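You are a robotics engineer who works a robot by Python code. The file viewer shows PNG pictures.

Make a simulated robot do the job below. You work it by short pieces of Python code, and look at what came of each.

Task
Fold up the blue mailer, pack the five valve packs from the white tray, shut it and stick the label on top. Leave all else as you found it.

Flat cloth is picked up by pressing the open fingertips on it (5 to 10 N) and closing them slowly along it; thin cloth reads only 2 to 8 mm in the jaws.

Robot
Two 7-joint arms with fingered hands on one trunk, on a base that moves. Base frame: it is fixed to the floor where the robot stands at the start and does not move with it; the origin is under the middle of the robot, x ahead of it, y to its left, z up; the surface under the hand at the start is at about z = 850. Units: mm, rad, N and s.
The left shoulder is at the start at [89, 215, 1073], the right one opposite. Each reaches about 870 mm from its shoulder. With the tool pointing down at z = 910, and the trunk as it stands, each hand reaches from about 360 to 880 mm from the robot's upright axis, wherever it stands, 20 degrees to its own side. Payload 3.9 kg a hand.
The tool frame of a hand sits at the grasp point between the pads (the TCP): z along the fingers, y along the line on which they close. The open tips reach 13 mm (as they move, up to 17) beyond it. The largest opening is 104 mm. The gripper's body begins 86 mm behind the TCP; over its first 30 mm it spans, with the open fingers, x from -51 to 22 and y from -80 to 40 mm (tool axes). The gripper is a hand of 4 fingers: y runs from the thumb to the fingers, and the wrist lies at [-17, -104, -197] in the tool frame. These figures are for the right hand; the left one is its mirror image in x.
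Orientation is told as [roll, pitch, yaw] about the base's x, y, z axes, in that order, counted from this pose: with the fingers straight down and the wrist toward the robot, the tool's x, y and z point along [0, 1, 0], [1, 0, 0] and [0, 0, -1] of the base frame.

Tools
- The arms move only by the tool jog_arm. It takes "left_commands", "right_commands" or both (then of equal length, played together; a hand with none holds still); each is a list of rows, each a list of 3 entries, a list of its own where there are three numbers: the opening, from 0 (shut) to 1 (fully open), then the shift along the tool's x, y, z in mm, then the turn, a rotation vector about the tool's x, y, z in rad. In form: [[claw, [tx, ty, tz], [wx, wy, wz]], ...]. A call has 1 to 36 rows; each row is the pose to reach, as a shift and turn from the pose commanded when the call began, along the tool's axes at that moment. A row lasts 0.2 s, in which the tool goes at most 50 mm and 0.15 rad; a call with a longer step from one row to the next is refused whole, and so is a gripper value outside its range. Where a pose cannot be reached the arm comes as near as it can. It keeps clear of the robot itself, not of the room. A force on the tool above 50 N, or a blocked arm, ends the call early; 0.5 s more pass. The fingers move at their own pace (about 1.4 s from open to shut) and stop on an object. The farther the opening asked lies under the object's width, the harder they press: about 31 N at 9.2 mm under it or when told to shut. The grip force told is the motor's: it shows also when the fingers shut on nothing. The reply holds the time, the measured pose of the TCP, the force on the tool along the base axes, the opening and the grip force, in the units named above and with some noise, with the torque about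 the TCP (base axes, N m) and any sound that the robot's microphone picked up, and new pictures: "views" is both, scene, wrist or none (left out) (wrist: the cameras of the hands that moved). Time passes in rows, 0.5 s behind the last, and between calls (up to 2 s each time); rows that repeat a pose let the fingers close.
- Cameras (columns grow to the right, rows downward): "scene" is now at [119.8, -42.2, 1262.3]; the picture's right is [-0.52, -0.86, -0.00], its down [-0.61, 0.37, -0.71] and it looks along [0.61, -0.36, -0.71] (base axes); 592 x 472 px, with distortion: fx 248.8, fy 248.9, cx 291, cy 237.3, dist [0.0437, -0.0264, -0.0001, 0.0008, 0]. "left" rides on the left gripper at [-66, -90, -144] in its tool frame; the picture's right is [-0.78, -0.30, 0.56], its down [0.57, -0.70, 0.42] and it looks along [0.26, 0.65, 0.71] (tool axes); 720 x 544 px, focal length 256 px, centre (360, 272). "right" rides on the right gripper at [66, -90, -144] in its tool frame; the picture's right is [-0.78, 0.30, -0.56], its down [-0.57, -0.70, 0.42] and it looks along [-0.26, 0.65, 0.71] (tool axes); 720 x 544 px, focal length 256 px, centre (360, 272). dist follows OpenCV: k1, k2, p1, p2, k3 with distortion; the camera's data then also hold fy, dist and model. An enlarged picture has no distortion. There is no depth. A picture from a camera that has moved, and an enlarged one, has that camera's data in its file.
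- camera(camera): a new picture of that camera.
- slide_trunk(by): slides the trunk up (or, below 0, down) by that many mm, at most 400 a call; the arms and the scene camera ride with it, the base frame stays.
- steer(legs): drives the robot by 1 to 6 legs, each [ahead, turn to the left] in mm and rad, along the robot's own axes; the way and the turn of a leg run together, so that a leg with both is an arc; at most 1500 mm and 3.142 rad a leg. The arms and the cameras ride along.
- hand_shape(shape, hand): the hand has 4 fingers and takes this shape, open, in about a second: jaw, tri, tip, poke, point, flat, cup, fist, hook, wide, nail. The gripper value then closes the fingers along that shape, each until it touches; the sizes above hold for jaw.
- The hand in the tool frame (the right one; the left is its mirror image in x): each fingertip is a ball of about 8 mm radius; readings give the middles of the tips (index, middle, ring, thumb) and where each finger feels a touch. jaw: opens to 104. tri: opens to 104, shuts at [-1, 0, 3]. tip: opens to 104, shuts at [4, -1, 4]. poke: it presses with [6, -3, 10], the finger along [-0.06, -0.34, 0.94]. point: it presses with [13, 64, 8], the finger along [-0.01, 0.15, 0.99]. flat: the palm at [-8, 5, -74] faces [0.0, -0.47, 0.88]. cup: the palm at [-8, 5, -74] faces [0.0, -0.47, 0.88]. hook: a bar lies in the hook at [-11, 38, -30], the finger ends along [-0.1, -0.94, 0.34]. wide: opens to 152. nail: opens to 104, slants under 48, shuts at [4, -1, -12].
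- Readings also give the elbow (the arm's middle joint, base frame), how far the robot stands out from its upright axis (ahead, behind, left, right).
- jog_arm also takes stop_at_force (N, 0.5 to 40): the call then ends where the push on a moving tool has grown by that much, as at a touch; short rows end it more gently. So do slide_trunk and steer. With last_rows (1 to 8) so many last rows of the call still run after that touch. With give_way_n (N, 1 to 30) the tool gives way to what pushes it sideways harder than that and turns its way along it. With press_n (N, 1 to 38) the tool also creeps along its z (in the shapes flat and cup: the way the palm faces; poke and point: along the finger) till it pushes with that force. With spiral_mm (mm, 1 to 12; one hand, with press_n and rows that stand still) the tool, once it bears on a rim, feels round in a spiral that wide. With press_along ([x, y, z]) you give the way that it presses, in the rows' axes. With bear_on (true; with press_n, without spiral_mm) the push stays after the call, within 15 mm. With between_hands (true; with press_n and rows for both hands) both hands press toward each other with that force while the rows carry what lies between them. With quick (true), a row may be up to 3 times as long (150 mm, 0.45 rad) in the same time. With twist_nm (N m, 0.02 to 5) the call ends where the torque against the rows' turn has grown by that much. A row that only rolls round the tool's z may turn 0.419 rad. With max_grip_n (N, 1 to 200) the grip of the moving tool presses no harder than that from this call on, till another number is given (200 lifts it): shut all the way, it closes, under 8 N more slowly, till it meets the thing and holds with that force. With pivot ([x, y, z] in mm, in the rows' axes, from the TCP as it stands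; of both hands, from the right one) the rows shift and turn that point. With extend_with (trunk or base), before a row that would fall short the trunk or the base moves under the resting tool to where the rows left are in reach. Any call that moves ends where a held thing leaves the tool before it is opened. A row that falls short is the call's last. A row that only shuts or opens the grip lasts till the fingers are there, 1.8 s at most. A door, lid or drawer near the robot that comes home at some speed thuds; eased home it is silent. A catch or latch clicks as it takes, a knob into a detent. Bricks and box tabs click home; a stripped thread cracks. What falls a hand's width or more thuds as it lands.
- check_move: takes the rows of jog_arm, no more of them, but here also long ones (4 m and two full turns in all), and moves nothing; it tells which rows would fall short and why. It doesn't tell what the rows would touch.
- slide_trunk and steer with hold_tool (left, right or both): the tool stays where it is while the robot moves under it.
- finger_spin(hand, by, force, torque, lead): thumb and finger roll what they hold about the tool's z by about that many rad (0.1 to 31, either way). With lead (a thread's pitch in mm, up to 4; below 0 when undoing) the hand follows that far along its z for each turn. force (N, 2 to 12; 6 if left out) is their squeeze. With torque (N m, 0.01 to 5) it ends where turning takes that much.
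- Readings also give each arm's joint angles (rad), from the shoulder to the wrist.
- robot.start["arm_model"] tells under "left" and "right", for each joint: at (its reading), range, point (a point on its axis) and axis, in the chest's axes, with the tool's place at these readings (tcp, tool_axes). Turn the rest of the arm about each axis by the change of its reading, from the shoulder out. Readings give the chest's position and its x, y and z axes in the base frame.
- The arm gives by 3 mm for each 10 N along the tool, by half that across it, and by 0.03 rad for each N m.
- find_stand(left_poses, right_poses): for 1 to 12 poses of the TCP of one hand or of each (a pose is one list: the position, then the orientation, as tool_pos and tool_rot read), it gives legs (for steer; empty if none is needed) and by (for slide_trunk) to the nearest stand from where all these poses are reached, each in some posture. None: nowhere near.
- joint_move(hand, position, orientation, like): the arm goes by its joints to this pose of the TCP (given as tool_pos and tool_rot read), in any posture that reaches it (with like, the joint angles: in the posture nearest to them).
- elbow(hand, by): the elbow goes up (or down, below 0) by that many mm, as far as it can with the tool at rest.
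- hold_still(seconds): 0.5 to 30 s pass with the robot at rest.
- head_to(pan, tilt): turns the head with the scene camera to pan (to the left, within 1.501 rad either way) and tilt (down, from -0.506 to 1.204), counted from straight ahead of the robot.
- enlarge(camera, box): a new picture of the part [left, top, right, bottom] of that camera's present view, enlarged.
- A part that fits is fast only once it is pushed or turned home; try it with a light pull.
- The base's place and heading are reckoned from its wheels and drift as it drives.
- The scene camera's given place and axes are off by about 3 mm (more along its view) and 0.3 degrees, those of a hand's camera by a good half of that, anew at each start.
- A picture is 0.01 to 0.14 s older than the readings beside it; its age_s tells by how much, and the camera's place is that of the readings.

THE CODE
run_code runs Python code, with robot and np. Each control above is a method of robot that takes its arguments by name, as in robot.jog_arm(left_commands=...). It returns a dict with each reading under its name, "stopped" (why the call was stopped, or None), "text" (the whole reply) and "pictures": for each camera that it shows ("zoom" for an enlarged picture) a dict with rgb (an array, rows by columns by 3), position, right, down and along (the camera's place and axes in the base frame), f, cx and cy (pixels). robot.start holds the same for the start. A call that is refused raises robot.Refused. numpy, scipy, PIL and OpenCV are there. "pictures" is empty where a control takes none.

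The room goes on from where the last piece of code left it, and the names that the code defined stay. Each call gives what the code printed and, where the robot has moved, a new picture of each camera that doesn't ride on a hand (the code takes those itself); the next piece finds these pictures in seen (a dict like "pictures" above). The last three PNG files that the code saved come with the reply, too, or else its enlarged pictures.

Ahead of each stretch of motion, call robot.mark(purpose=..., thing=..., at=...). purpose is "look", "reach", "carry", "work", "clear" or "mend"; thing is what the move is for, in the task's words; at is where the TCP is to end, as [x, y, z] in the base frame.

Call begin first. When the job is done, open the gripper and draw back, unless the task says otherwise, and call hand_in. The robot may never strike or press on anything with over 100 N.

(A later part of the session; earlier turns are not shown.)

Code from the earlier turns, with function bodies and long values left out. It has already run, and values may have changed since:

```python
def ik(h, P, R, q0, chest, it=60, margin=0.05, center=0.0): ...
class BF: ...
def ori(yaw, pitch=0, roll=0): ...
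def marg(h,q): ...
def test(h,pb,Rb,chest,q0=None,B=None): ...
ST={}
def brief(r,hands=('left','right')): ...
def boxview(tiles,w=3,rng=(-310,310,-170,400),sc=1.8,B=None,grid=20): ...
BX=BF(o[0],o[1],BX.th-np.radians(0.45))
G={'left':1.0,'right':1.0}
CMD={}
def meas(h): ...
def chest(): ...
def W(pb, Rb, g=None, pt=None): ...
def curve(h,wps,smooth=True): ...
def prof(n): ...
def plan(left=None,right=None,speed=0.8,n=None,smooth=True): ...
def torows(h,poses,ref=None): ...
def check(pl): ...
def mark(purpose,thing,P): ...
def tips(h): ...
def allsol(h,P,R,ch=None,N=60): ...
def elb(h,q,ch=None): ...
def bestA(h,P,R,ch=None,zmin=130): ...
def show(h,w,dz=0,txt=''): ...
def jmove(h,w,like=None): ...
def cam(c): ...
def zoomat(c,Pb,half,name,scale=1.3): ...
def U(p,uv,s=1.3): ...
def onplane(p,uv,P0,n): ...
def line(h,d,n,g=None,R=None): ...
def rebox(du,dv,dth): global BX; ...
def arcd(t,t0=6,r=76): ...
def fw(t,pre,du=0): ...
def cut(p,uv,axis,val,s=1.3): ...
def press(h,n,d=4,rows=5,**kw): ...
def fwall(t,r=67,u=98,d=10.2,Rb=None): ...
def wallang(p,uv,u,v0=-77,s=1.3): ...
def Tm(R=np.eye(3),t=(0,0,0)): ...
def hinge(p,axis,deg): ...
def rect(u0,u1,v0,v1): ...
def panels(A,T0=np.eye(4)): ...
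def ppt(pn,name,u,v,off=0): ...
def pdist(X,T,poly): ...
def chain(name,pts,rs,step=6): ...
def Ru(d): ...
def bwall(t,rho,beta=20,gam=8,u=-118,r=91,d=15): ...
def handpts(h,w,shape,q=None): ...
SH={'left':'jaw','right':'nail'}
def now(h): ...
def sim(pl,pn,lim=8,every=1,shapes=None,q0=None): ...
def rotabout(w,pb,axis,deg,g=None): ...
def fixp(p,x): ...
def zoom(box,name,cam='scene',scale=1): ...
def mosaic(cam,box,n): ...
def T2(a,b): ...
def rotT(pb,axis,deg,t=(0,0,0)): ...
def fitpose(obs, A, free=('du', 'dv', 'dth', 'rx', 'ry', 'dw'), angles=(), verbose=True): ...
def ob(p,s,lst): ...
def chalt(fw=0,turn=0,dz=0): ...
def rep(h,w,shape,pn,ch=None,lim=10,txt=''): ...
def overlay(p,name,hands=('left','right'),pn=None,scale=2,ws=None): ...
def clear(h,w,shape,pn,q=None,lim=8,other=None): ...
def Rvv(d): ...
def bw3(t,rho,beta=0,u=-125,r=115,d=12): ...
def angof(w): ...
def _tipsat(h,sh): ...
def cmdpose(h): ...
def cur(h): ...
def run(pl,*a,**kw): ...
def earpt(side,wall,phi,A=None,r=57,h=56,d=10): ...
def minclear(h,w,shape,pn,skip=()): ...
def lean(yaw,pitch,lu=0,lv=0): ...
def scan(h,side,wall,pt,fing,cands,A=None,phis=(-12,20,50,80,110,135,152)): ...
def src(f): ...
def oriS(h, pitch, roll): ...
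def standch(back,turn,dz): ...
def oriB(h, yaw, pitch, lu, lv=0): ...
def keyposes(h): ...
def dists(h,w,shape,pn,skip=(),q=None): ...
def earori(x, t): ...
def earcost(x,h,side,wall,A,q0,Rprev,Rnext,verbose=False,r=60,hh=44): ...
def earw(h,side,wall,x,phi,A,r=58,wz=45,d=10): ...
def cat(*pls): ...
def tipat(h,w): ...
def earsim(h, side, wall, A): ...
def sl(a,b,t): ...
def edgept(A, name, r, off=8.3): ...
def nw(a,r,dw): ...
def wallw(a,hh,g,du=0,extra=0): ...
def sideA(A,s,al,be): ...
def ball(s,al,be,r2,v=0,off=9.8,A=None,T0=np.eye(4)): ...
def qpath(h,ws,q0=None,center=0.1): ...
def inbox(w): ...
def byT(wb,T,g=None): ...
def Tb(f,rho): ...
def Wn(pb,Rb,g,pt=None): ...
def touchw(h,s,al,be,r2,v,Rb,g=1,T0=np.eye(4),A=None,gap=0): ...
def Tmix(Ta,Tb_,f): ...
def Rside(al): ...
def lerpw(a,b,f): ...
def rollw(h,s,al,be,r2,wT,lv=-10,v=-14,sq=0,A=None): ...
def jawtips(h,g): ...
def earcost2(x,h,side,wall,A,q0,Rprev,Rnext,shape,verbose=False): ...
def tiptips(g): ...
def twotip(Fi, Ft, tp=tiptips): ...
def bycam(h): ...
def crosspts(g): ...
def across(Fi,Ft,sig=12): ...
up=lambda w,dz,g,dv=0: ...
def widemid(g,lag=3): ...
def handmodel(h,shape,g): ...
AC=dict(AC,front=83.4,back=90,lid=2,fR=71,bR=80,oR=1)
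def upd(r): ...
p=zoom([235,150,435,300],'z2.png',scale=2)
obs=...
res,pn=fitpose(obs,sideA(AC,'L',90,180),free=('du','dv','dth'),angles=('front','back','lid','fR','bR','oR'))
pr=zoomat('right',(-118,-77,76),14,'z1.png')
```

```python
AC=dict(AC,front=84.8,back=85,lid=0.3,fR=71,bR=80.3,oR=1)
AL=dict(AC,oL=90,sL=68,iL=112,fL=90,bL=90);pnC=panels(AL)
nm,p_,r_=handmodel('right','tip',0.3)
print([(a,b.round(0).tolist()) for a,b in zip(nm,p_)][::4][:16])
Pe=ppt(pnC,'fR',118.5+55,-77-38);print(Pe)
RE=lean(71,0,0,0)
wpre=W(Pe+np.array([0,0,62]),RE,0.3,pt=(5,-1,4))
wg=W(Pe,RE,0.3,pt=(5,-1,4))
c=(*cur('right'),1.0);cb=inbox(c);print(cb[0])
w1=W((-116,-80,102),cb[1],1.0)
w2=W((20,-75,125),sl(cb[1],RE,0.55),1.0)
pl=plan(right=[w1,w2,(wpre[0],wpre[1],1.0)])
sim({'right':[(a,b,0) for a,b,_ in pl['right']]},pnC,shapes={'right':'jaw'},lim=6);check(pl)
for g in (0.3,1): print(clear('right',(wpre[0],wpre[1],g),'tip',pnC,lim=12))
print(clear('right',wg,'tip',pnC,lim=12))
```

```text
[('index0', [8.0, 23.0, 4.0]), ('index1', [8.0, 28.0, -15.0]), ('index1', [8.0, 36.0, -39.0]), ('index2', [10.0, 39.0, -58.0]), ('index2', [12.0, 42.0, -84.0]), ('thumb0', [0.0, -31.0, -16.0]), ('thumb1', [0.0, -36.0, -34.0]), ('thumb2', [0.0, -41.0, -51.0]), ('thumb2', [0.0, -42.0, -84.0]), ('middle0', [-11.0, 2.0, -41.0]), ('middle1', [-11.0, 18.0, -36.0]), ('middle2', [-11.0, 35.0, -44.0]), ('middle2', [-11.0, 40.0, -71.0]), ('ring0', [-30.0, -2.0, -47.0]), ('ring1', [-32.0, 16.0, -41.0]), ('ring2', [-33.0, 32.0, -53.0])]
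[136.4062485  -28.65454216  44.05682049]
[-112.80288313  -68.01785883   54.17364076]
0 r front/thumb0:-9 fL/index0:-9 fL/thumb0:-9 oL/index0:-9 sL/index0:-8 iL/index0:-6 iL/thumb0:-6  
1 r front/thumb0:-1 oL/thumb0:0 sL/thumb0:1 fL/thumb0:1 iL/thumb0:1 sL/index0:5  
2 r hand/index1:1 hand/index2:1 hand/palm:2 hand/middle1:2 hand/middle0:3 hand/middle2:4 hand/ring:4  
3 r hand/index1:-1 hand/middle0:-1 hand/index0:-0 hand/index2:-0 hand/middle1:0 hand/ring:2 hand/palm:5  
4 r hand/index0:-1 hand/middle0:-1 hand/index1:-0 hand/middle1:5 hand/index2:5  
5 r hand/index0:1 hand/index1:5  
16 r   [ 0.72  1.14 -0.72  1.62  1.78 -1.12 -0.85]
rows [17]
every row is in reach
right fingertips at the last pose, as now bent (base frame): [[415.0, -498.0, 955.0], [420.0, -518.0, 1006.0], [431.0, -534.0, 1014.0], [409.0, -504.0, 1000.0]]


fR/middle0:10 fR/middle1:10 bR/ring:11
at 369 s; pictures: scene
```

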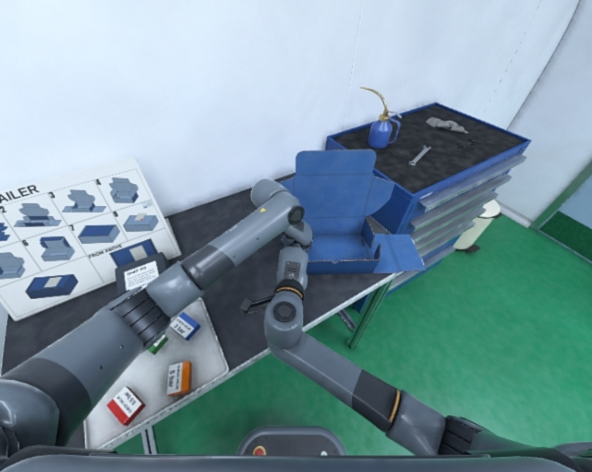

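```python
w0=W((-114,-72,88),cb[1],1.0)
w1=W((-104,-96,106),cb[1],1.0)
w2=W((20,-85,125),sl(cb[1],RE,0.55),1.0)
pl=plan(right=[w0,w1,w2,(wpre[0],wpre[1],1.0)])
sim({'right':[(a,b,0) for a,b,_ in pl['right']]},pnC,shapes={'right':'jaw'},lim=6)
mark('reach','mailer front-right ear',wg[0])
r=run(pl)
r=upd(robot.hand_shape(shape='tip',hand='right'));CMD['right']=None;G['right']=1.0;SH['right']='tip'
a=zoomat('right',(-115,-41,3),28,'z1.png')
b=zoomat('right',(-115,41,3),28,'z3.png')
zoom([235,150,435,300],'z2.png',scale=2)
print(BX.inv(a['position']))
```

```text
0 r fL/index0:-9 iL/thumb0:-9 front/thumb0:-8 fL/thumb0:-8 oL/index0:-8 sL/index0:-8 iL/index0:-7  
1 r sL/thumb0:-3 iL/thumb0:-2 front/thumb0:-1 oL/thumb0:0 fL/thumb0:1 hand/middle1:3 hand/middle2:3  
17 r   [ 0.73  1.15 -0.74  1.62  1.79 -1.11 -0.85]
t 373.2 stopped: None
  > right joints allow a turn about the tool's z of: [3.316, -2.443]
  left box [-118.6  -10.9   36. ] F [ 0.3 -0.3  1. ] open 9.7 grip 3.2 q [ 0.76  0.3  -0.74  1.44  0.88 -1.39 -0.8 ]
     left_touch [[-9.1, 9.5, 5.9], [9.8, 6.7, 5.3], [29.1, 2.7, 2.6], [1.0, -1.9, 0.8]]
  right box [136.3 -23.6 108.7] F [-0.4 -0.   0.3] open 0.0 grip 0.0 q [ 0.85  1.24 -0.92  1.64  1.91 -1.02 -0.87]
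[ 200.9635001  -116.25435817  253.4       ]
at 375 s; pictures: scene, z1.png, z3.png, z2.png
```

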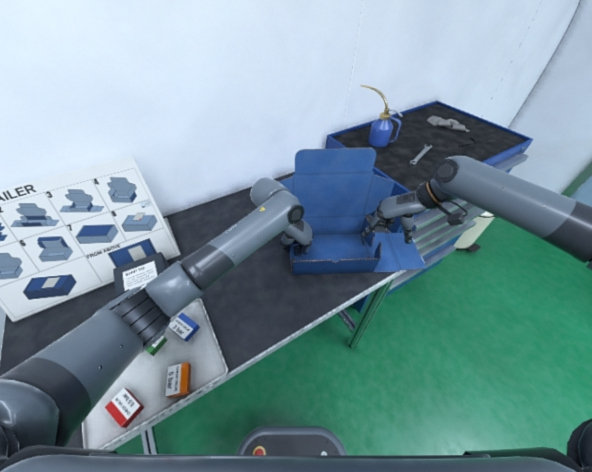

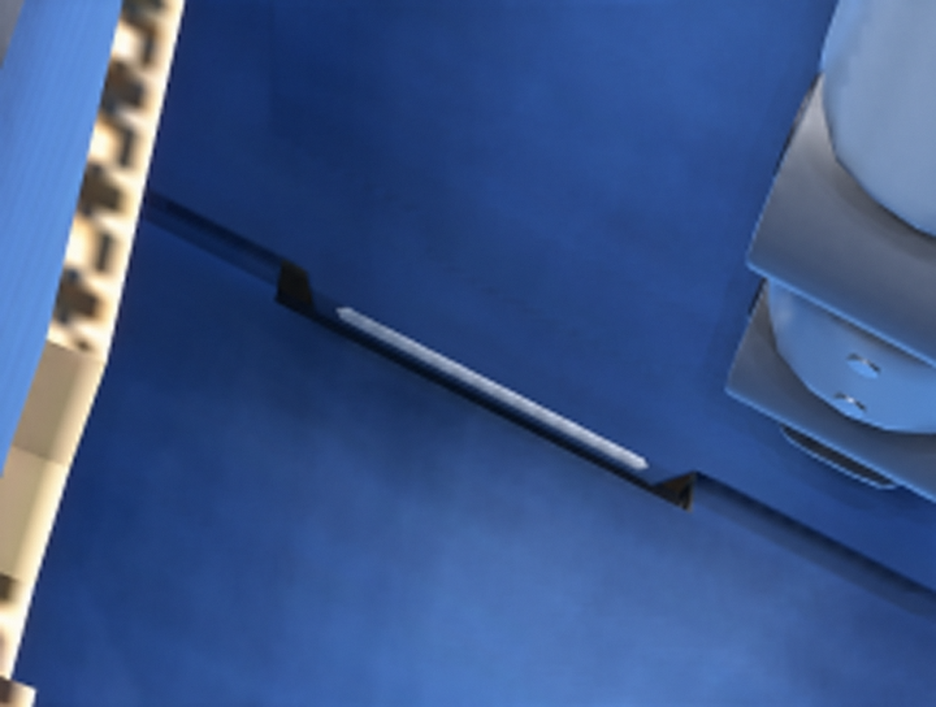

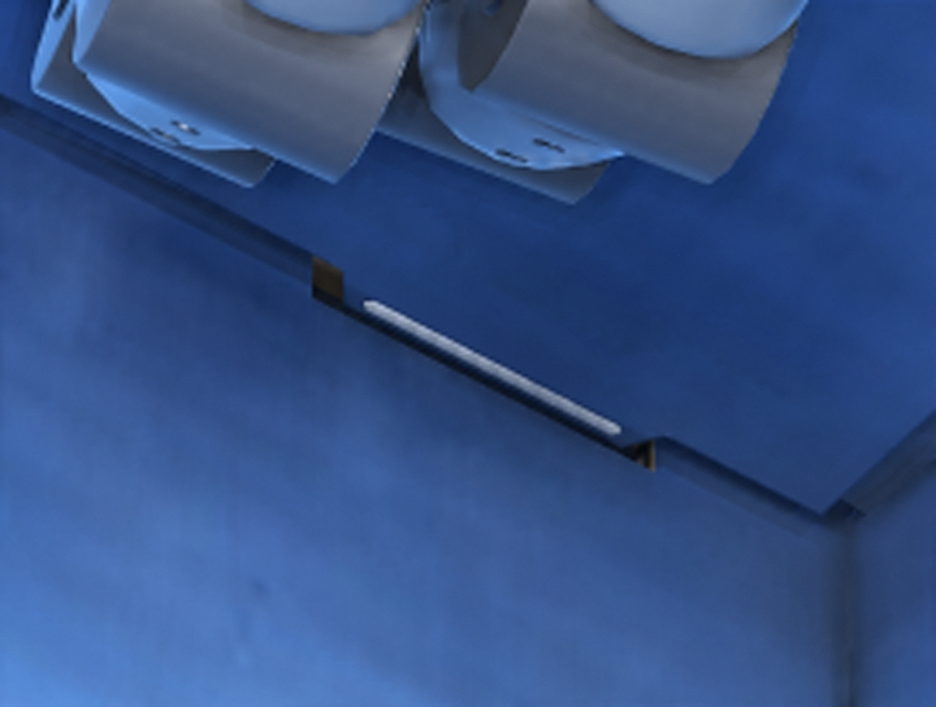

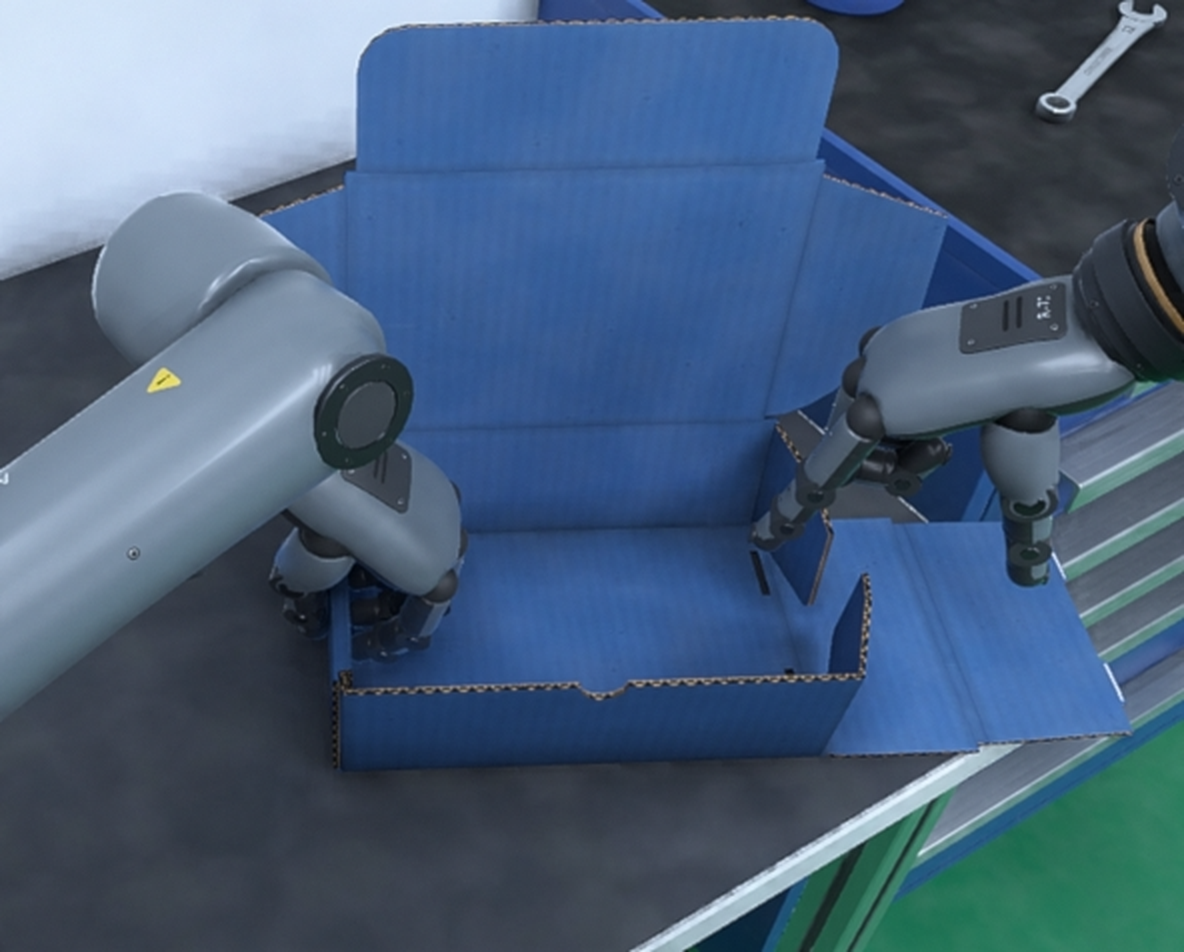

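```python
p=zoom([235,150,435,300],'z2.png',scale=2)
obs=ob(p,2,[((1131,732),'iR',(278,-71.5),0),((979,751),'oR',(197.5,-78.5),0),((890,519),'oR',(197.5,78.5),0),
 ((863,676),'front',(118.5,-153),0),((581,686),'front',(-10.5,-153),0),((630,684),'front',(10.5,-153),0),((343,693),'front',(-118.5,-153),0),((337,769),'oL',(-121.5,-78.5),0),((753,525),'base',(117,75.5),1.5),((823,160),'lid',(110.5,304),0),((345,173),'lid',(-110.5,304),0),
 ((866,575),'fR',(191,-135),0),((830,533),'bR',(191,135),0),((778,422),'back',(118.5,153),0)])
res,pn=fitpose(obs,AL,free=('du','dv','dth'),angles=('front','back','lid','fR','bR','oR'))
rebox(res['du'],res['dv'],res['dth'])
for k in ('front','back','lid','fR','bR','oR'): AL[k]=float(res[k])
pnC=panels(AL)
p=cam('right');overlay(p,'r.png',hands=(),pn=pnC,scale=1.6)
print(ST['right_fingertips'])
```

```text
{'du': 0.4, 'dv': 3.36, 'dth': 0.69, 'front': 83.61, 'back': 84.51, 'lid': -0.28, 'fR': 71.37, 'bR': 80.32, 'oR': 0.64} res [ 1.   0.7 -0.6 -0.1 -0.4 -0.3  0.3  0.5  0.3 -0.3 -1.   0.   0.4 -0.3
  0.   1.1 -1.9  0.3  0.8  0.3  0.8 -0.8  0.2 -0.9  0.1  0.8 -0.1 -1.5]
BX [ 501.40459907 -398.07646138  850.        ] -26.38999999999999
[[12.4, 53.8, 4.4], [-10.2, -3.5, -45.9], [-29.8, -6.9, -53.5], [0.8, -57.2, 2.1]]
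at 375 s; pictures: z2.png, r.png
```

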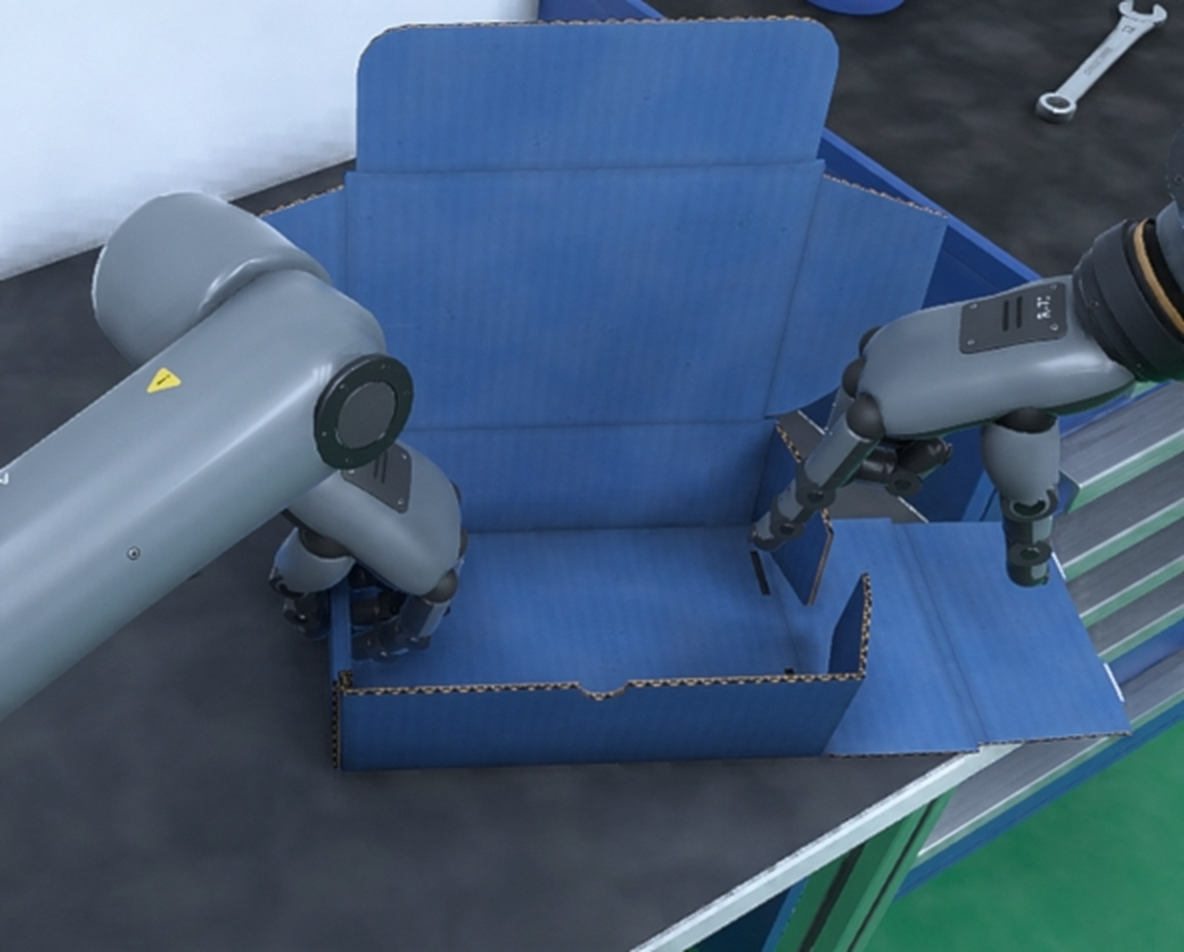

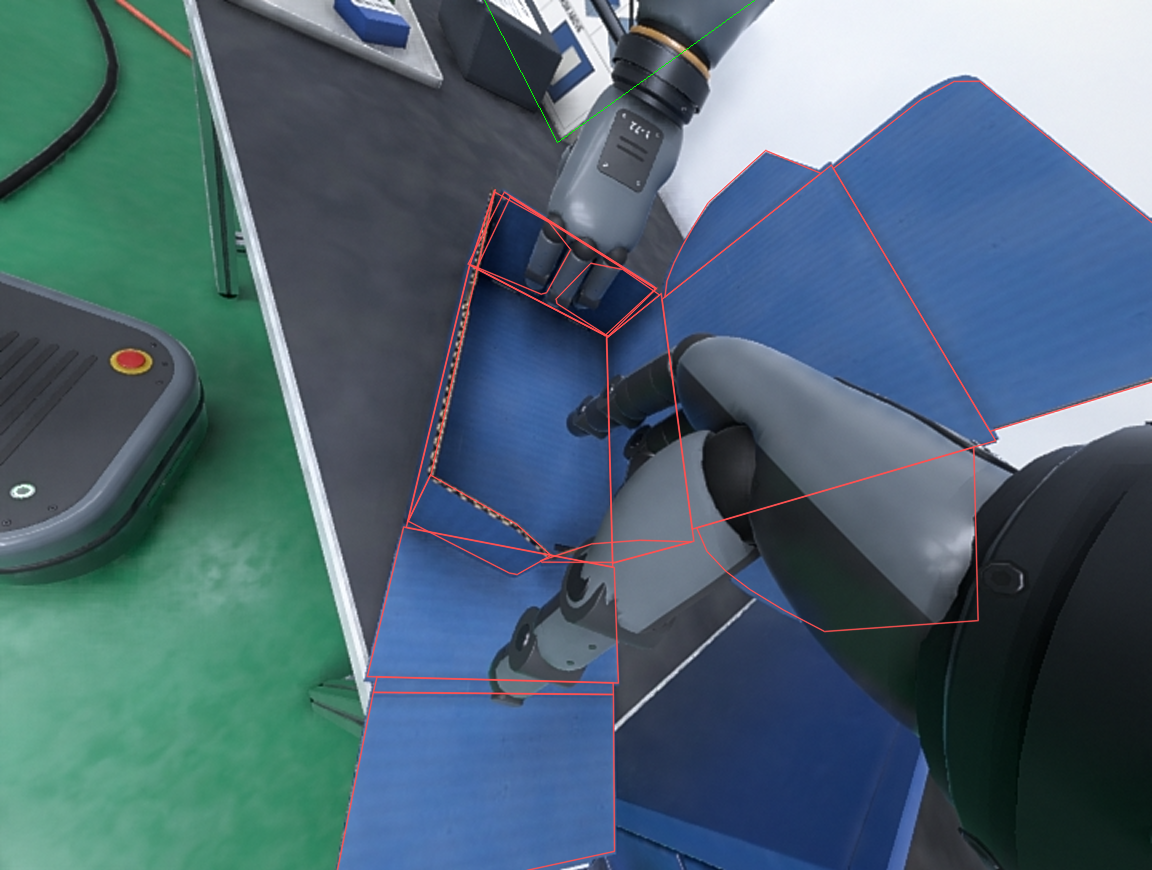

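```python
TP=np.array([5.2,-1,3.9])
Pe=ppt(pnC,'fR',118.5+55,-77-40)
RE=lean(52,0,0,0)
wg=W(Pe,RE,0.16,pt=TP)
pl=plan(right=[up(wg,25,0.4),wg]);sim(pl,pnC,lim=5)
mark('reach','mailer front-right ear',wg[0])
r=run(pl,quiet=True)
r=run(line('right',(0,0,0),1,g=0.0),max_grip_n=22)
print(tips('right').round(1))
wc=(*cur('right'),0.0)
we=rotabout(wc,(0,-77,1.5),(-1,0,0),7.5);we=up(we,-4,0.0)
print(inbox(wc)[0],inbox(we)[0])
mark('work','mailer front wall',we[0])
r=run(plan(right=[we],n=5),stop_at_force=16)
print(tips('right').round(1))
zoom([235,150,435,300],'z2.png',scale=2)
zoomat('left',(-118,-80,76),20,'z3.png')
```

```text
7 r   [ 0.61  1.16 -0.8   1.71  1.54 -0.83 -0.48]
t 378.1 stopped: None
  > right joints allow a turn about the tool's z of: [3.142, -2.618]
  left box [-119.1  -12.8   36. ] F [0.8 0.2 1.4] open 9.7 grip 2.9 q [ 0.76  0.3  -0.74  1.44  0.88 -1.39 -0.8 ]
     left_mean force [-0.07, -0.55, 1.44]
     left_touch [[-9.7, 9.2, 6.0], [9.8, 7.2, 4.6], [29.0, 2.6, 1.9], [1.1, -2.9, 0.6]]
  right box [136.2 -25.1  51.6] F [-2.1  0.5  0.1] open 0.2 grip 21.8 q [ 0.76  1.24 -1.02  1.72  1.64 -0.72 -0.47]
     right_mean force [0.32, 0.34, 0.05]
     right_touch [[6.2, -1.3, 4.2], None, None, [0.9, -2.5, 2.4]]
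[[129.  -28.4  47.8]
 [145.8 -18.5 102.4]
 [159.8  -5.7 110.4]
 [142.2 -28.6  49.4]]
[138.48348229 -24.94422284  50.95200026] [138.48348229 -18.93478594  39.73428916]
t 379.5 stopped: None
  > right joints allow a turn about the tool's z of: [3.491, -1.047]
  left box [-118.6  -14.7   36.3] F [ 1.2  0.8 -0.3] open 9.7 grip 2.7 q [ 0.76  0.3  -0.74  1.44  0.88 -1.38 -0.8 ]
     left_touch [[-8.9, 10.7, 5.8], [9.6, 6.8, 4.1], [29.0, 3.8, 2.0], [1.3, -3.0, 1.2]]
  right box [134.9 -18.3  43.2] F [-1.8 -1.8  7.6] open 0.2 grip 21.9 q [ 0.83  1.14 -1.02  1.56  1.72 -0.88 -0.51]
     right_touch [[4.9, -1.5, 3.9], None, None, [0.6, -1.9, 2.6]]
[[128.5 -22.3  39.9]
 [144.   -3.4 100.2]
 [157.5  10.4 104.2]
 [140.9 -22.1  41.5]]
at 380 s; pictures: scene, z2.png, z3.png
```

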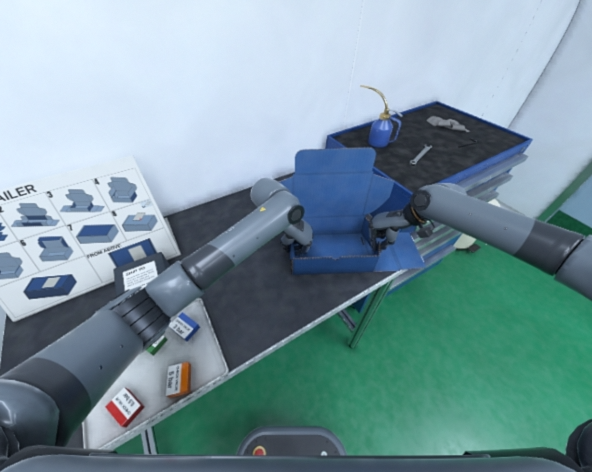

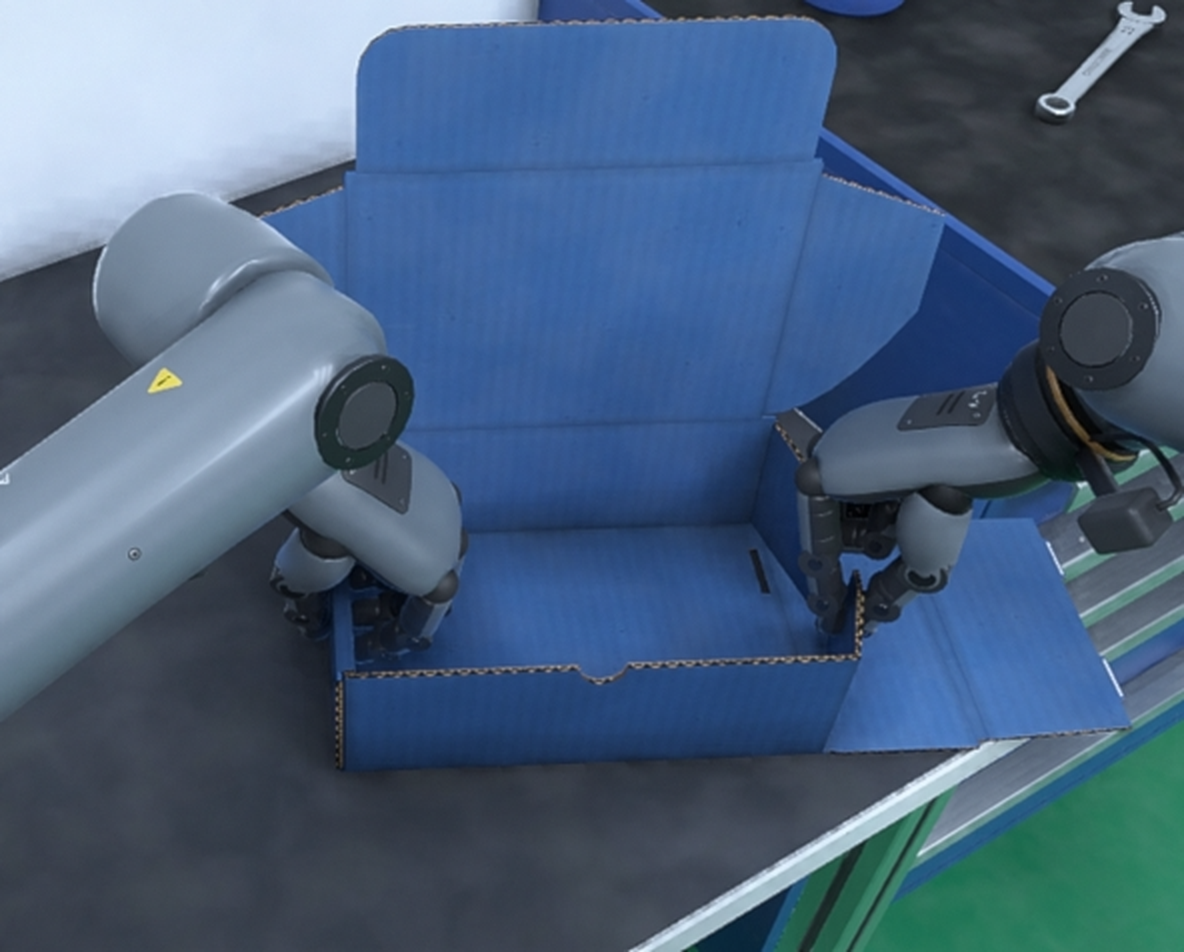

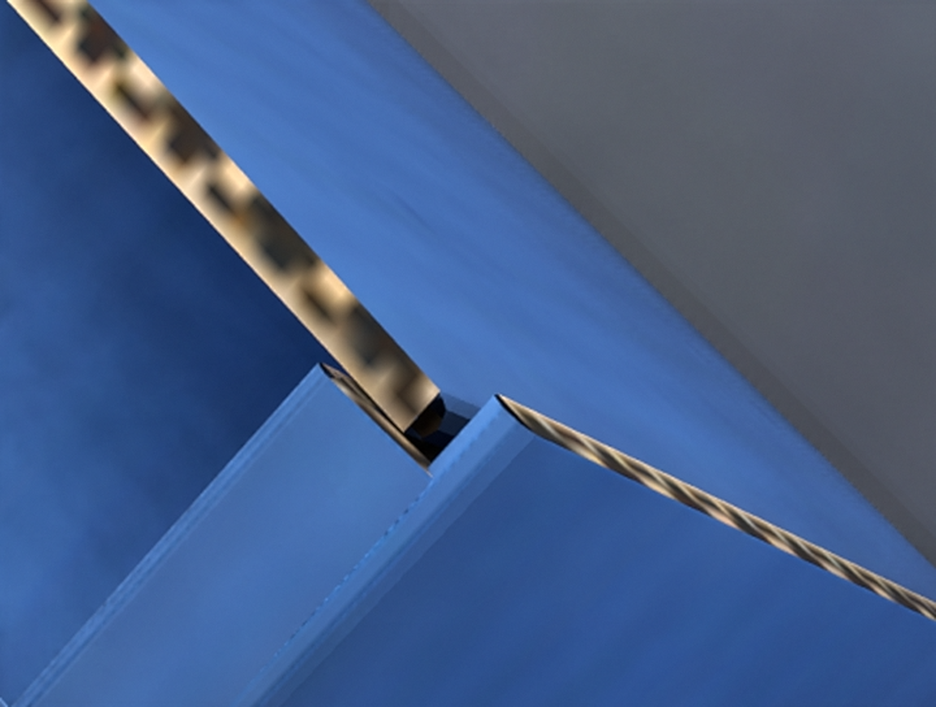

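```python
r=run(line('left',(0,0,0),1),max_grip_n=10,quiet=True)
AL['front']=91;AL['fR']=72;pnC=panels(AL)
Pe=ppt(pnC,'bR',118.5+55,77+40);print(Pe)
RE=lean(82,0,0,8)
wg=W(Pe,RE,0.22,pt=TP)
c=(*cur('right'),0.0)
w1=up(c,5,0.3)
pl=plan(right=[w1,wg]);sim(pl,pnC,lim=5)
print(inbox(wg)[1].round(2))
```

```text
[127.74799116  26.85865643  46.50355902]
0 r bR/ring:-4 bR/middle1:-1 fR/thumb0:1 fR/index0:1 bR/middle0:2 bR/middle2:3  
1 r bR/ring:-3 bR/middle1:0 bR/middle0:2 bR/middle2:4  
2 r bR/ring:-1 bR/middle1:3 bR/middle0:4  
3 r bR/ring:-1 bR/middle0:2 bR/middle1:2  
4 r bR/ring:-1 bR/middle0:-1 bR/middle1:-1 fR/thumb0:3  
5 r bR/middle0:-4 bR/middle1:-4 bR/ring:-2 dR/palm:4 lid/ring:5 lid/palm:5  
6 r lid/palm:-4 dR/palm:-4 bR/middle0:-4 bR/middle1:-4 bR/ring:-2 lid/ring:-2 dR/ring:3  
7 r lid/palm:-9 dR/palm:-8 lid/ring:-6 bR/ring:-3 bR/middle0:-2 bR/middle1:-2 dR/wrist:-1  
8 r lid/palm:-11 dR/palm:-11 lid/ring:-8 dR/wrist:-5 bR/ring:-3 bR/middle0:-2 bR/middle1:-2  [ 1.03  0.65 -0.76  0.74  1.74 -1.46 -1.31]
[[-0.14 -0.99 -0.  ]
 [-0.98  0.14 -0.14]
 [ 0.14 -0.02 -0.99]]
at 380 s; pictures: scene
```

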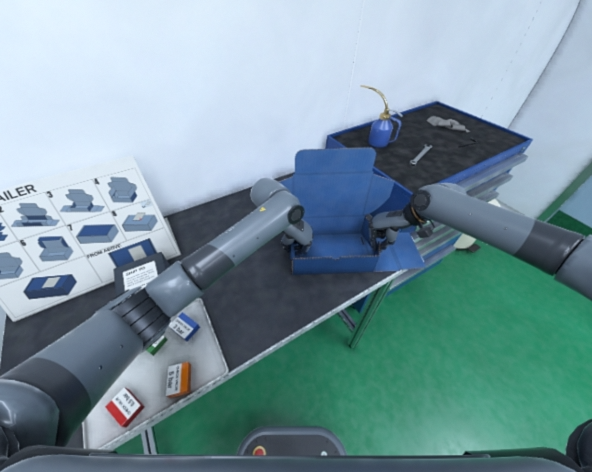

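```python
Pe=ppt(pnC,'bR',118.5+56,77+46);print(Pe)
RE=lean(80,0,0,-15)
wg=W(Pe,RE,0.2,pt=TP)
w1=up(c,9,0.3)
pl=plan(right=[w1,wg]);sim(pl,pnC,lim=5)
we=up(rotabout(wg,(0,77,1.5),(1,0,0),7.5),-5,0.0)
print(clear('right',we,'tip',panels(dict(AL,back=92)),lim=8))
```

```text
[127.91613646  26.45144811  52.57034635]
0 r bR/ring:-3 bR/middle1:-0 fR/thumb0:1 fR/index0:1 bR/middle0:2 bR/middle2:4  
1 r bR/ring:-1 bR/middle1:2 bR/middle0:4  
2 r bR/ring:2  
4 r fR/thumb0:5  
5 r fR/thumb0:3  
9 r   [ 0.68  0.93 -0.65  1.42  1.64 -1.04 -1.23]
bR/thumb0:-2 bR/index0:-1 bR/middle0:5 bR/middle1:5 bR/index1:6 bR/thumb1:8
at 380 s; pictures: none, as the robot has not moved
```

```python
mark('reach','mailer back-right ear',wg[0])
r=run(pl,quiet=True)
r=run(line('right',(0,0,0),1,g=0.0),max_grip_n=28)
print(tips('right').round(1))
wc=(*cur('right'),0.0)
we=up(rotabout(wc,(0,77,1.5),(1,0,0),7),-6,0.0)
mark('work','mailer back wall',we[0])
r=run(plan(right=[we],n=5),stop_at_force=20)
print(tips('right').round(1))
zoom([235,150,435,300],'z2.png',scale=2)
a=zoomat('right',(-115,-41,3),28,'z1.png')
zoomat('left',(-118,-80,76),20,'z3.png')
```

```text
t 384.5 stopped: None
  > right joints allow a turn about the tool's z of: [0.524, -2.269]
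  left box [-120.4  -13.    36.8] F [-1.4 -0.3  1.7] open 7.6 grip 10.2 q [ 0.75  0.3  -0.74  1.43  0.88 -1.38 -0.81]
     left_mean force [0.8, 0.19, 1.74]
     left_touch [[-9.2, 9.3, 5.0], [9.5, 5.9, 5.4], [28.9, 3.2, 2.4], [0.7, -2.9, 0.9]]
  right box [127.3  30.1  56. ] F [ 0.9  0.2 -0.2] open 0.0 grip 27.6 q [ 0.8   1.04 -0.89  1.43  1.83 -0.89 -1.26]
     right_mean force [-0.3, -0.3, 0.15]
     right_touch [[4.9, -2.6, 3.7], None, None, [-0.3, -4.1, 0.9]]
[[124.5  24.6  51.1]
 [133.6  26.  107.4]
 [139.7  42.8 119.8]
 [136.6  31.   54.6]]
t 385.9 stopped: None
  > right joints allow a turn about the tool's z of: [0.349, -2.618]
  left box [-120.5  -13.4   36.8] F [-1.8  0.7  0.5] open 7.5 grip 9.7 q [ 0.75  0.3  -0.74  1.43  0.87 -1.38 -0.81]
     left_touch [[-8.1, 9.0, 5.5], [9.9, 5.9, 5.4], [29.5, 3.2, 1.4], [0.5, -3.6, 0.5]]
  right box [125.8  23.9  47.2] F [0.9 0.9 5.8] open 0.0 grip 27.6 q [ 0.7   1.09 -0.87  1.55  1.78 -0.74 -1.3 ]
     right_touch [[5.2, -3.7, 4.0], None, None, [-0.1, -4.1, 1.3]]
[[123.   19.   41.6]
 [131.2  12.5 104.2]
 [136.4  26.4 117.8]
 [135.1  24.9  45.9]]
at 386 s; pictures: scene, z2.png, z1.png, z3.png
```

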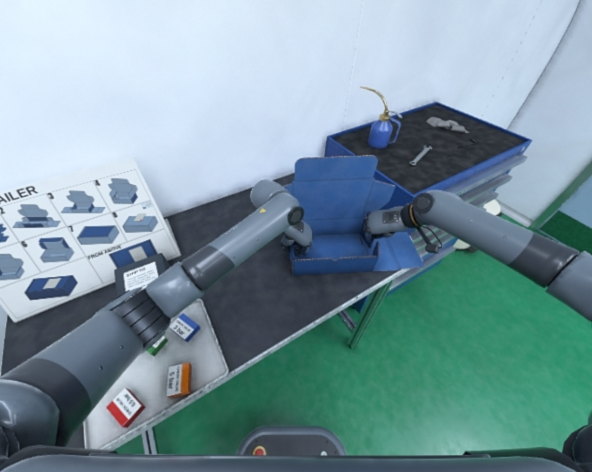

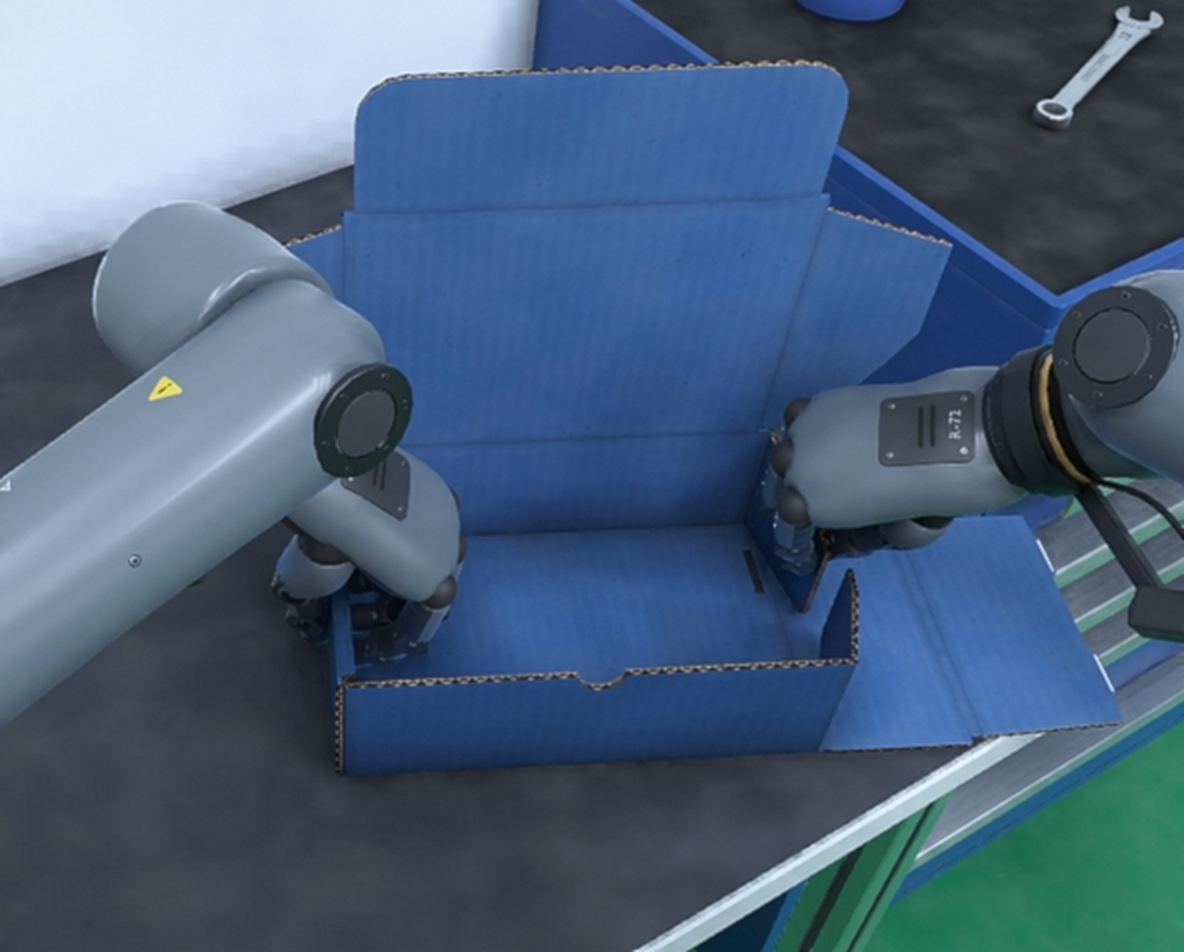

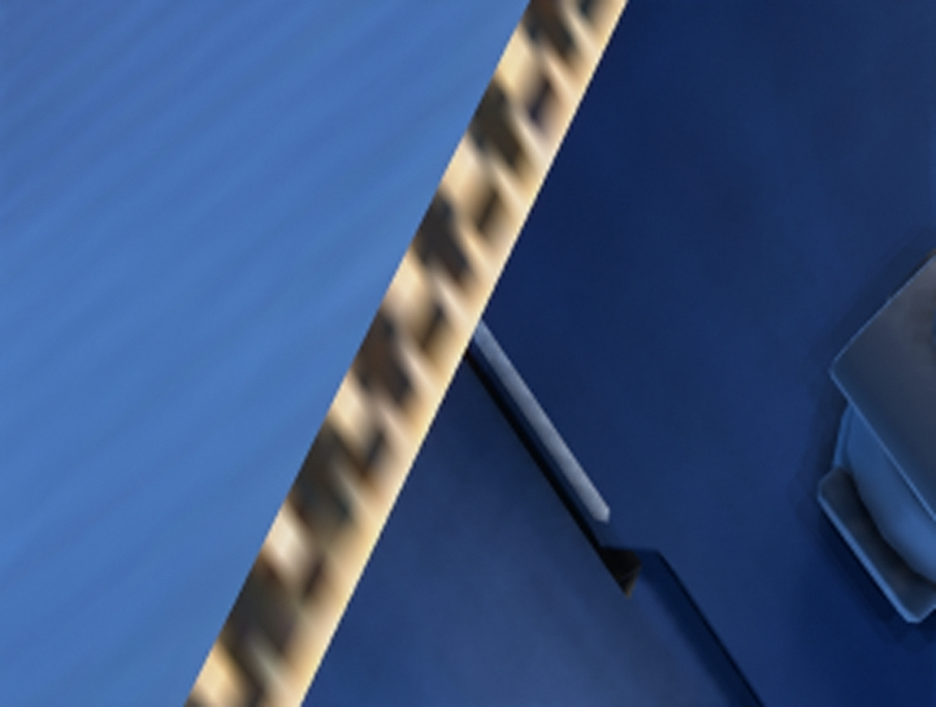

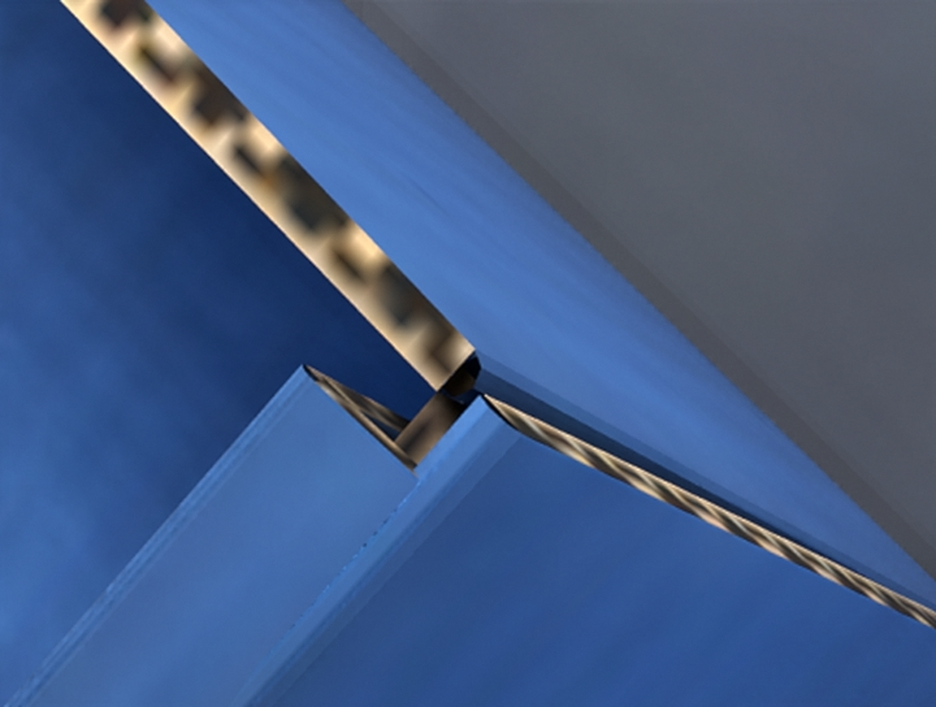

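```python
mark('work','mailer left side wall tabs',cur('left')[0]-np.array([0,0,8]))
r=run(line('left',(0,0,-8),4),stop_at_force=22)
print(tips('left').round(1))
a=zoomat('right',(-115,-41,3),28,'z1.png')
b=zoomat('right',(-115,41,3),28,'z2.png')
zoomat('left',(-118,-80,76),20,'z3.png')
```

```text
t 387.2 stopped: None
  > left joints allow a turn about the tool's z of: [1.047, -1.92]
  left box [-118.8  -13.1   35.5] F [-1.3  0.7 10.2] open 8.6 grip 9.8 q [ 0.75  0.3  -0.75  1.43  0.87 -1.36 -0.81]
     left_touch [[-9.2, 7.9, 4.8], [10.2, 4.7, 4.1], None, [2.0, -4.1, 0.9]]
  right box [125.4  23.8  47.5] F [0.4 1.5 6.4] open 0.0 grip 28.4 q [ 0.71  1.09 -0.87  1.54  1.78 -0.74 -1.3 ]
     right_touch [[5.6, -2.2, 4.6], None, None, [1.1, -4.2, 1.3]]
[[-107.9  -21.    27.9]
 [-107.6   -2.4   31.5]
 [-106.2   15.3   38.2]
 [-129.2  -10.7   35.8]]
at 387 s; pictures: scene, z1.png, z2.png, z3.png
```

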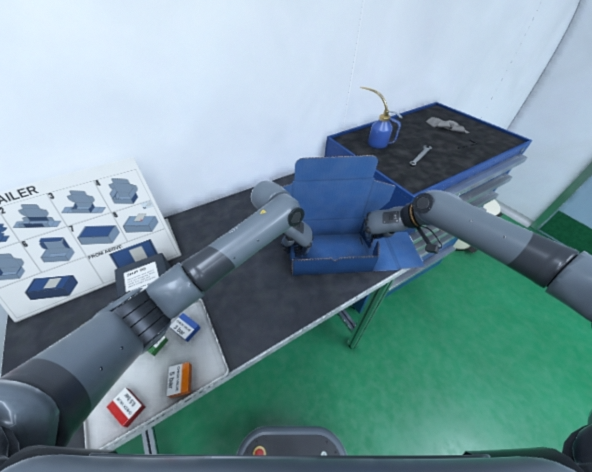

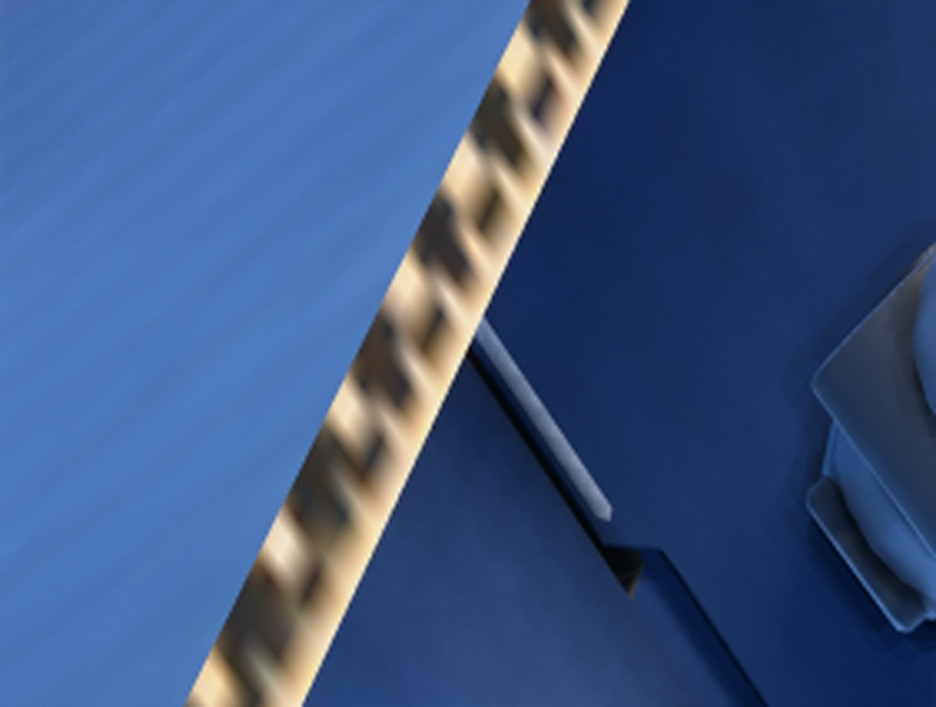

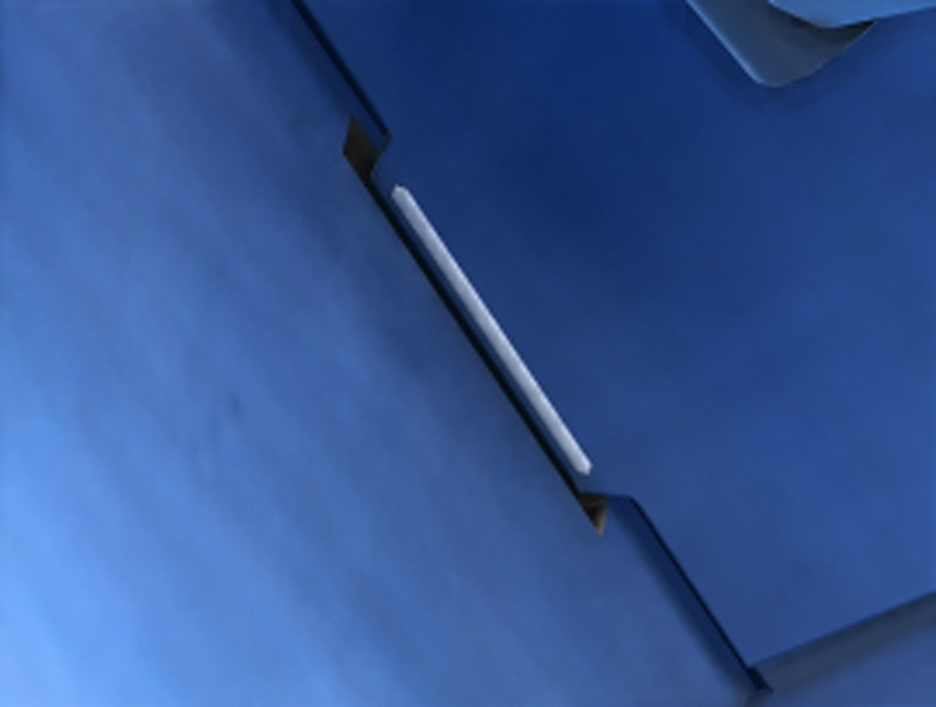

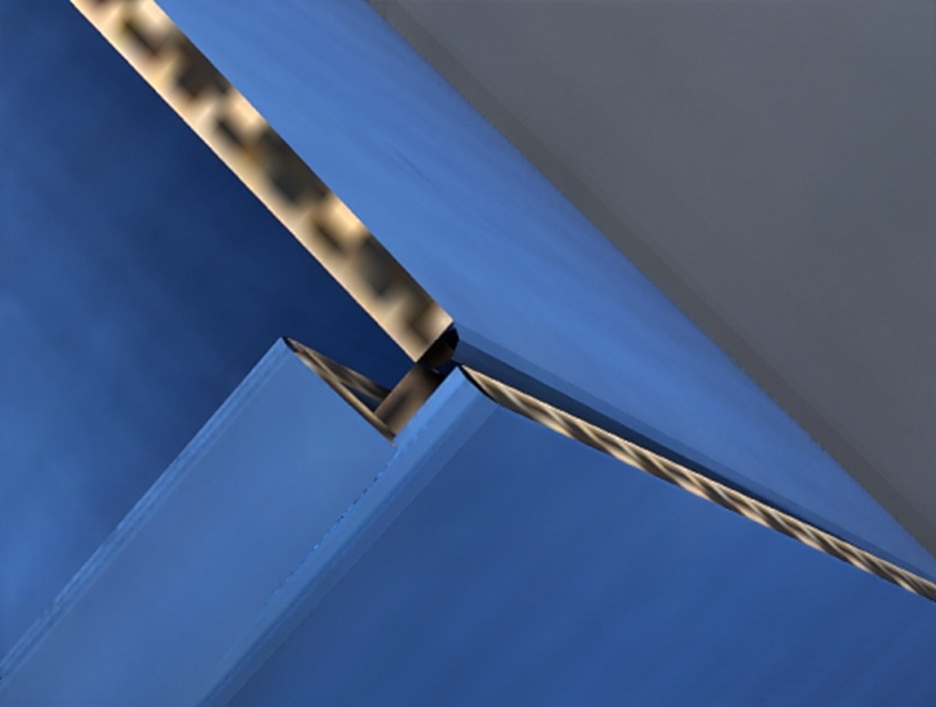

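```python
r=run(line('left',(0,0,0),1),max_grip_n=200,quiet=True)
b=zoomat('right',(-115,41,3),28,'z1.png')
c=(*cur('left'),0.0)
w=up(rotabout(c,(-123,0,36),(0,1,0),4),-11,0.0)
r=run(plan(left=[w],n=5),stop_at_force=22)
print(tips('left').round(1))
b=zoomat('right',(-115,41,3),28,'z2.png')
zoomat('left',(-118,-80,76),20,'z3.png')
```

```text
t 389.7 stopped: stopped in row 5 (left hand): the force on the tool changed by as much as was asked; the commanded pose now lies on the row's line, as far along as the tool got
  > left joints allow a turn about the tool's z of: [0.873, -1.92]
  > stopped in row 5 (left hand): the force on the tool changed by as much as was asked; the commanded pose now lies on the row's line, as far along as the tool got
  left box [-117.5  -12.1   32.6] F [-2.3 -1.4  6.2] open 9.2 grip 30.7 q [ 0.77  0.28 -0.77  1.4   0.85 -1.37 -0.8 ]
     left_touch [[-8.4, 6.6, 2.6], [8.4, 6.2, 8.4], [28.3, 1.0, 0.8], [0.8, -5.1, 0.4]]
  right box [127.2  24.1  48.7] F [1.2 0.1 3.3] open 0.0 grip 27.9 q [ 0.7   1.09 -0.87  1.55  1.78 -0.74 -1.3 ]
     right_touch [[4.9, -2.3, 4.1], None, None, [1.0, -3.7, 1.3]]
[[-108.   -20.5   25.1]
 [-107.5   -1.2   29.4]
 [-106.    17.    37.2]
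 [-127.2  -10.5   34.3]]
at 390 s; pictures: scene, z1.png, z2.png, z3.png
```

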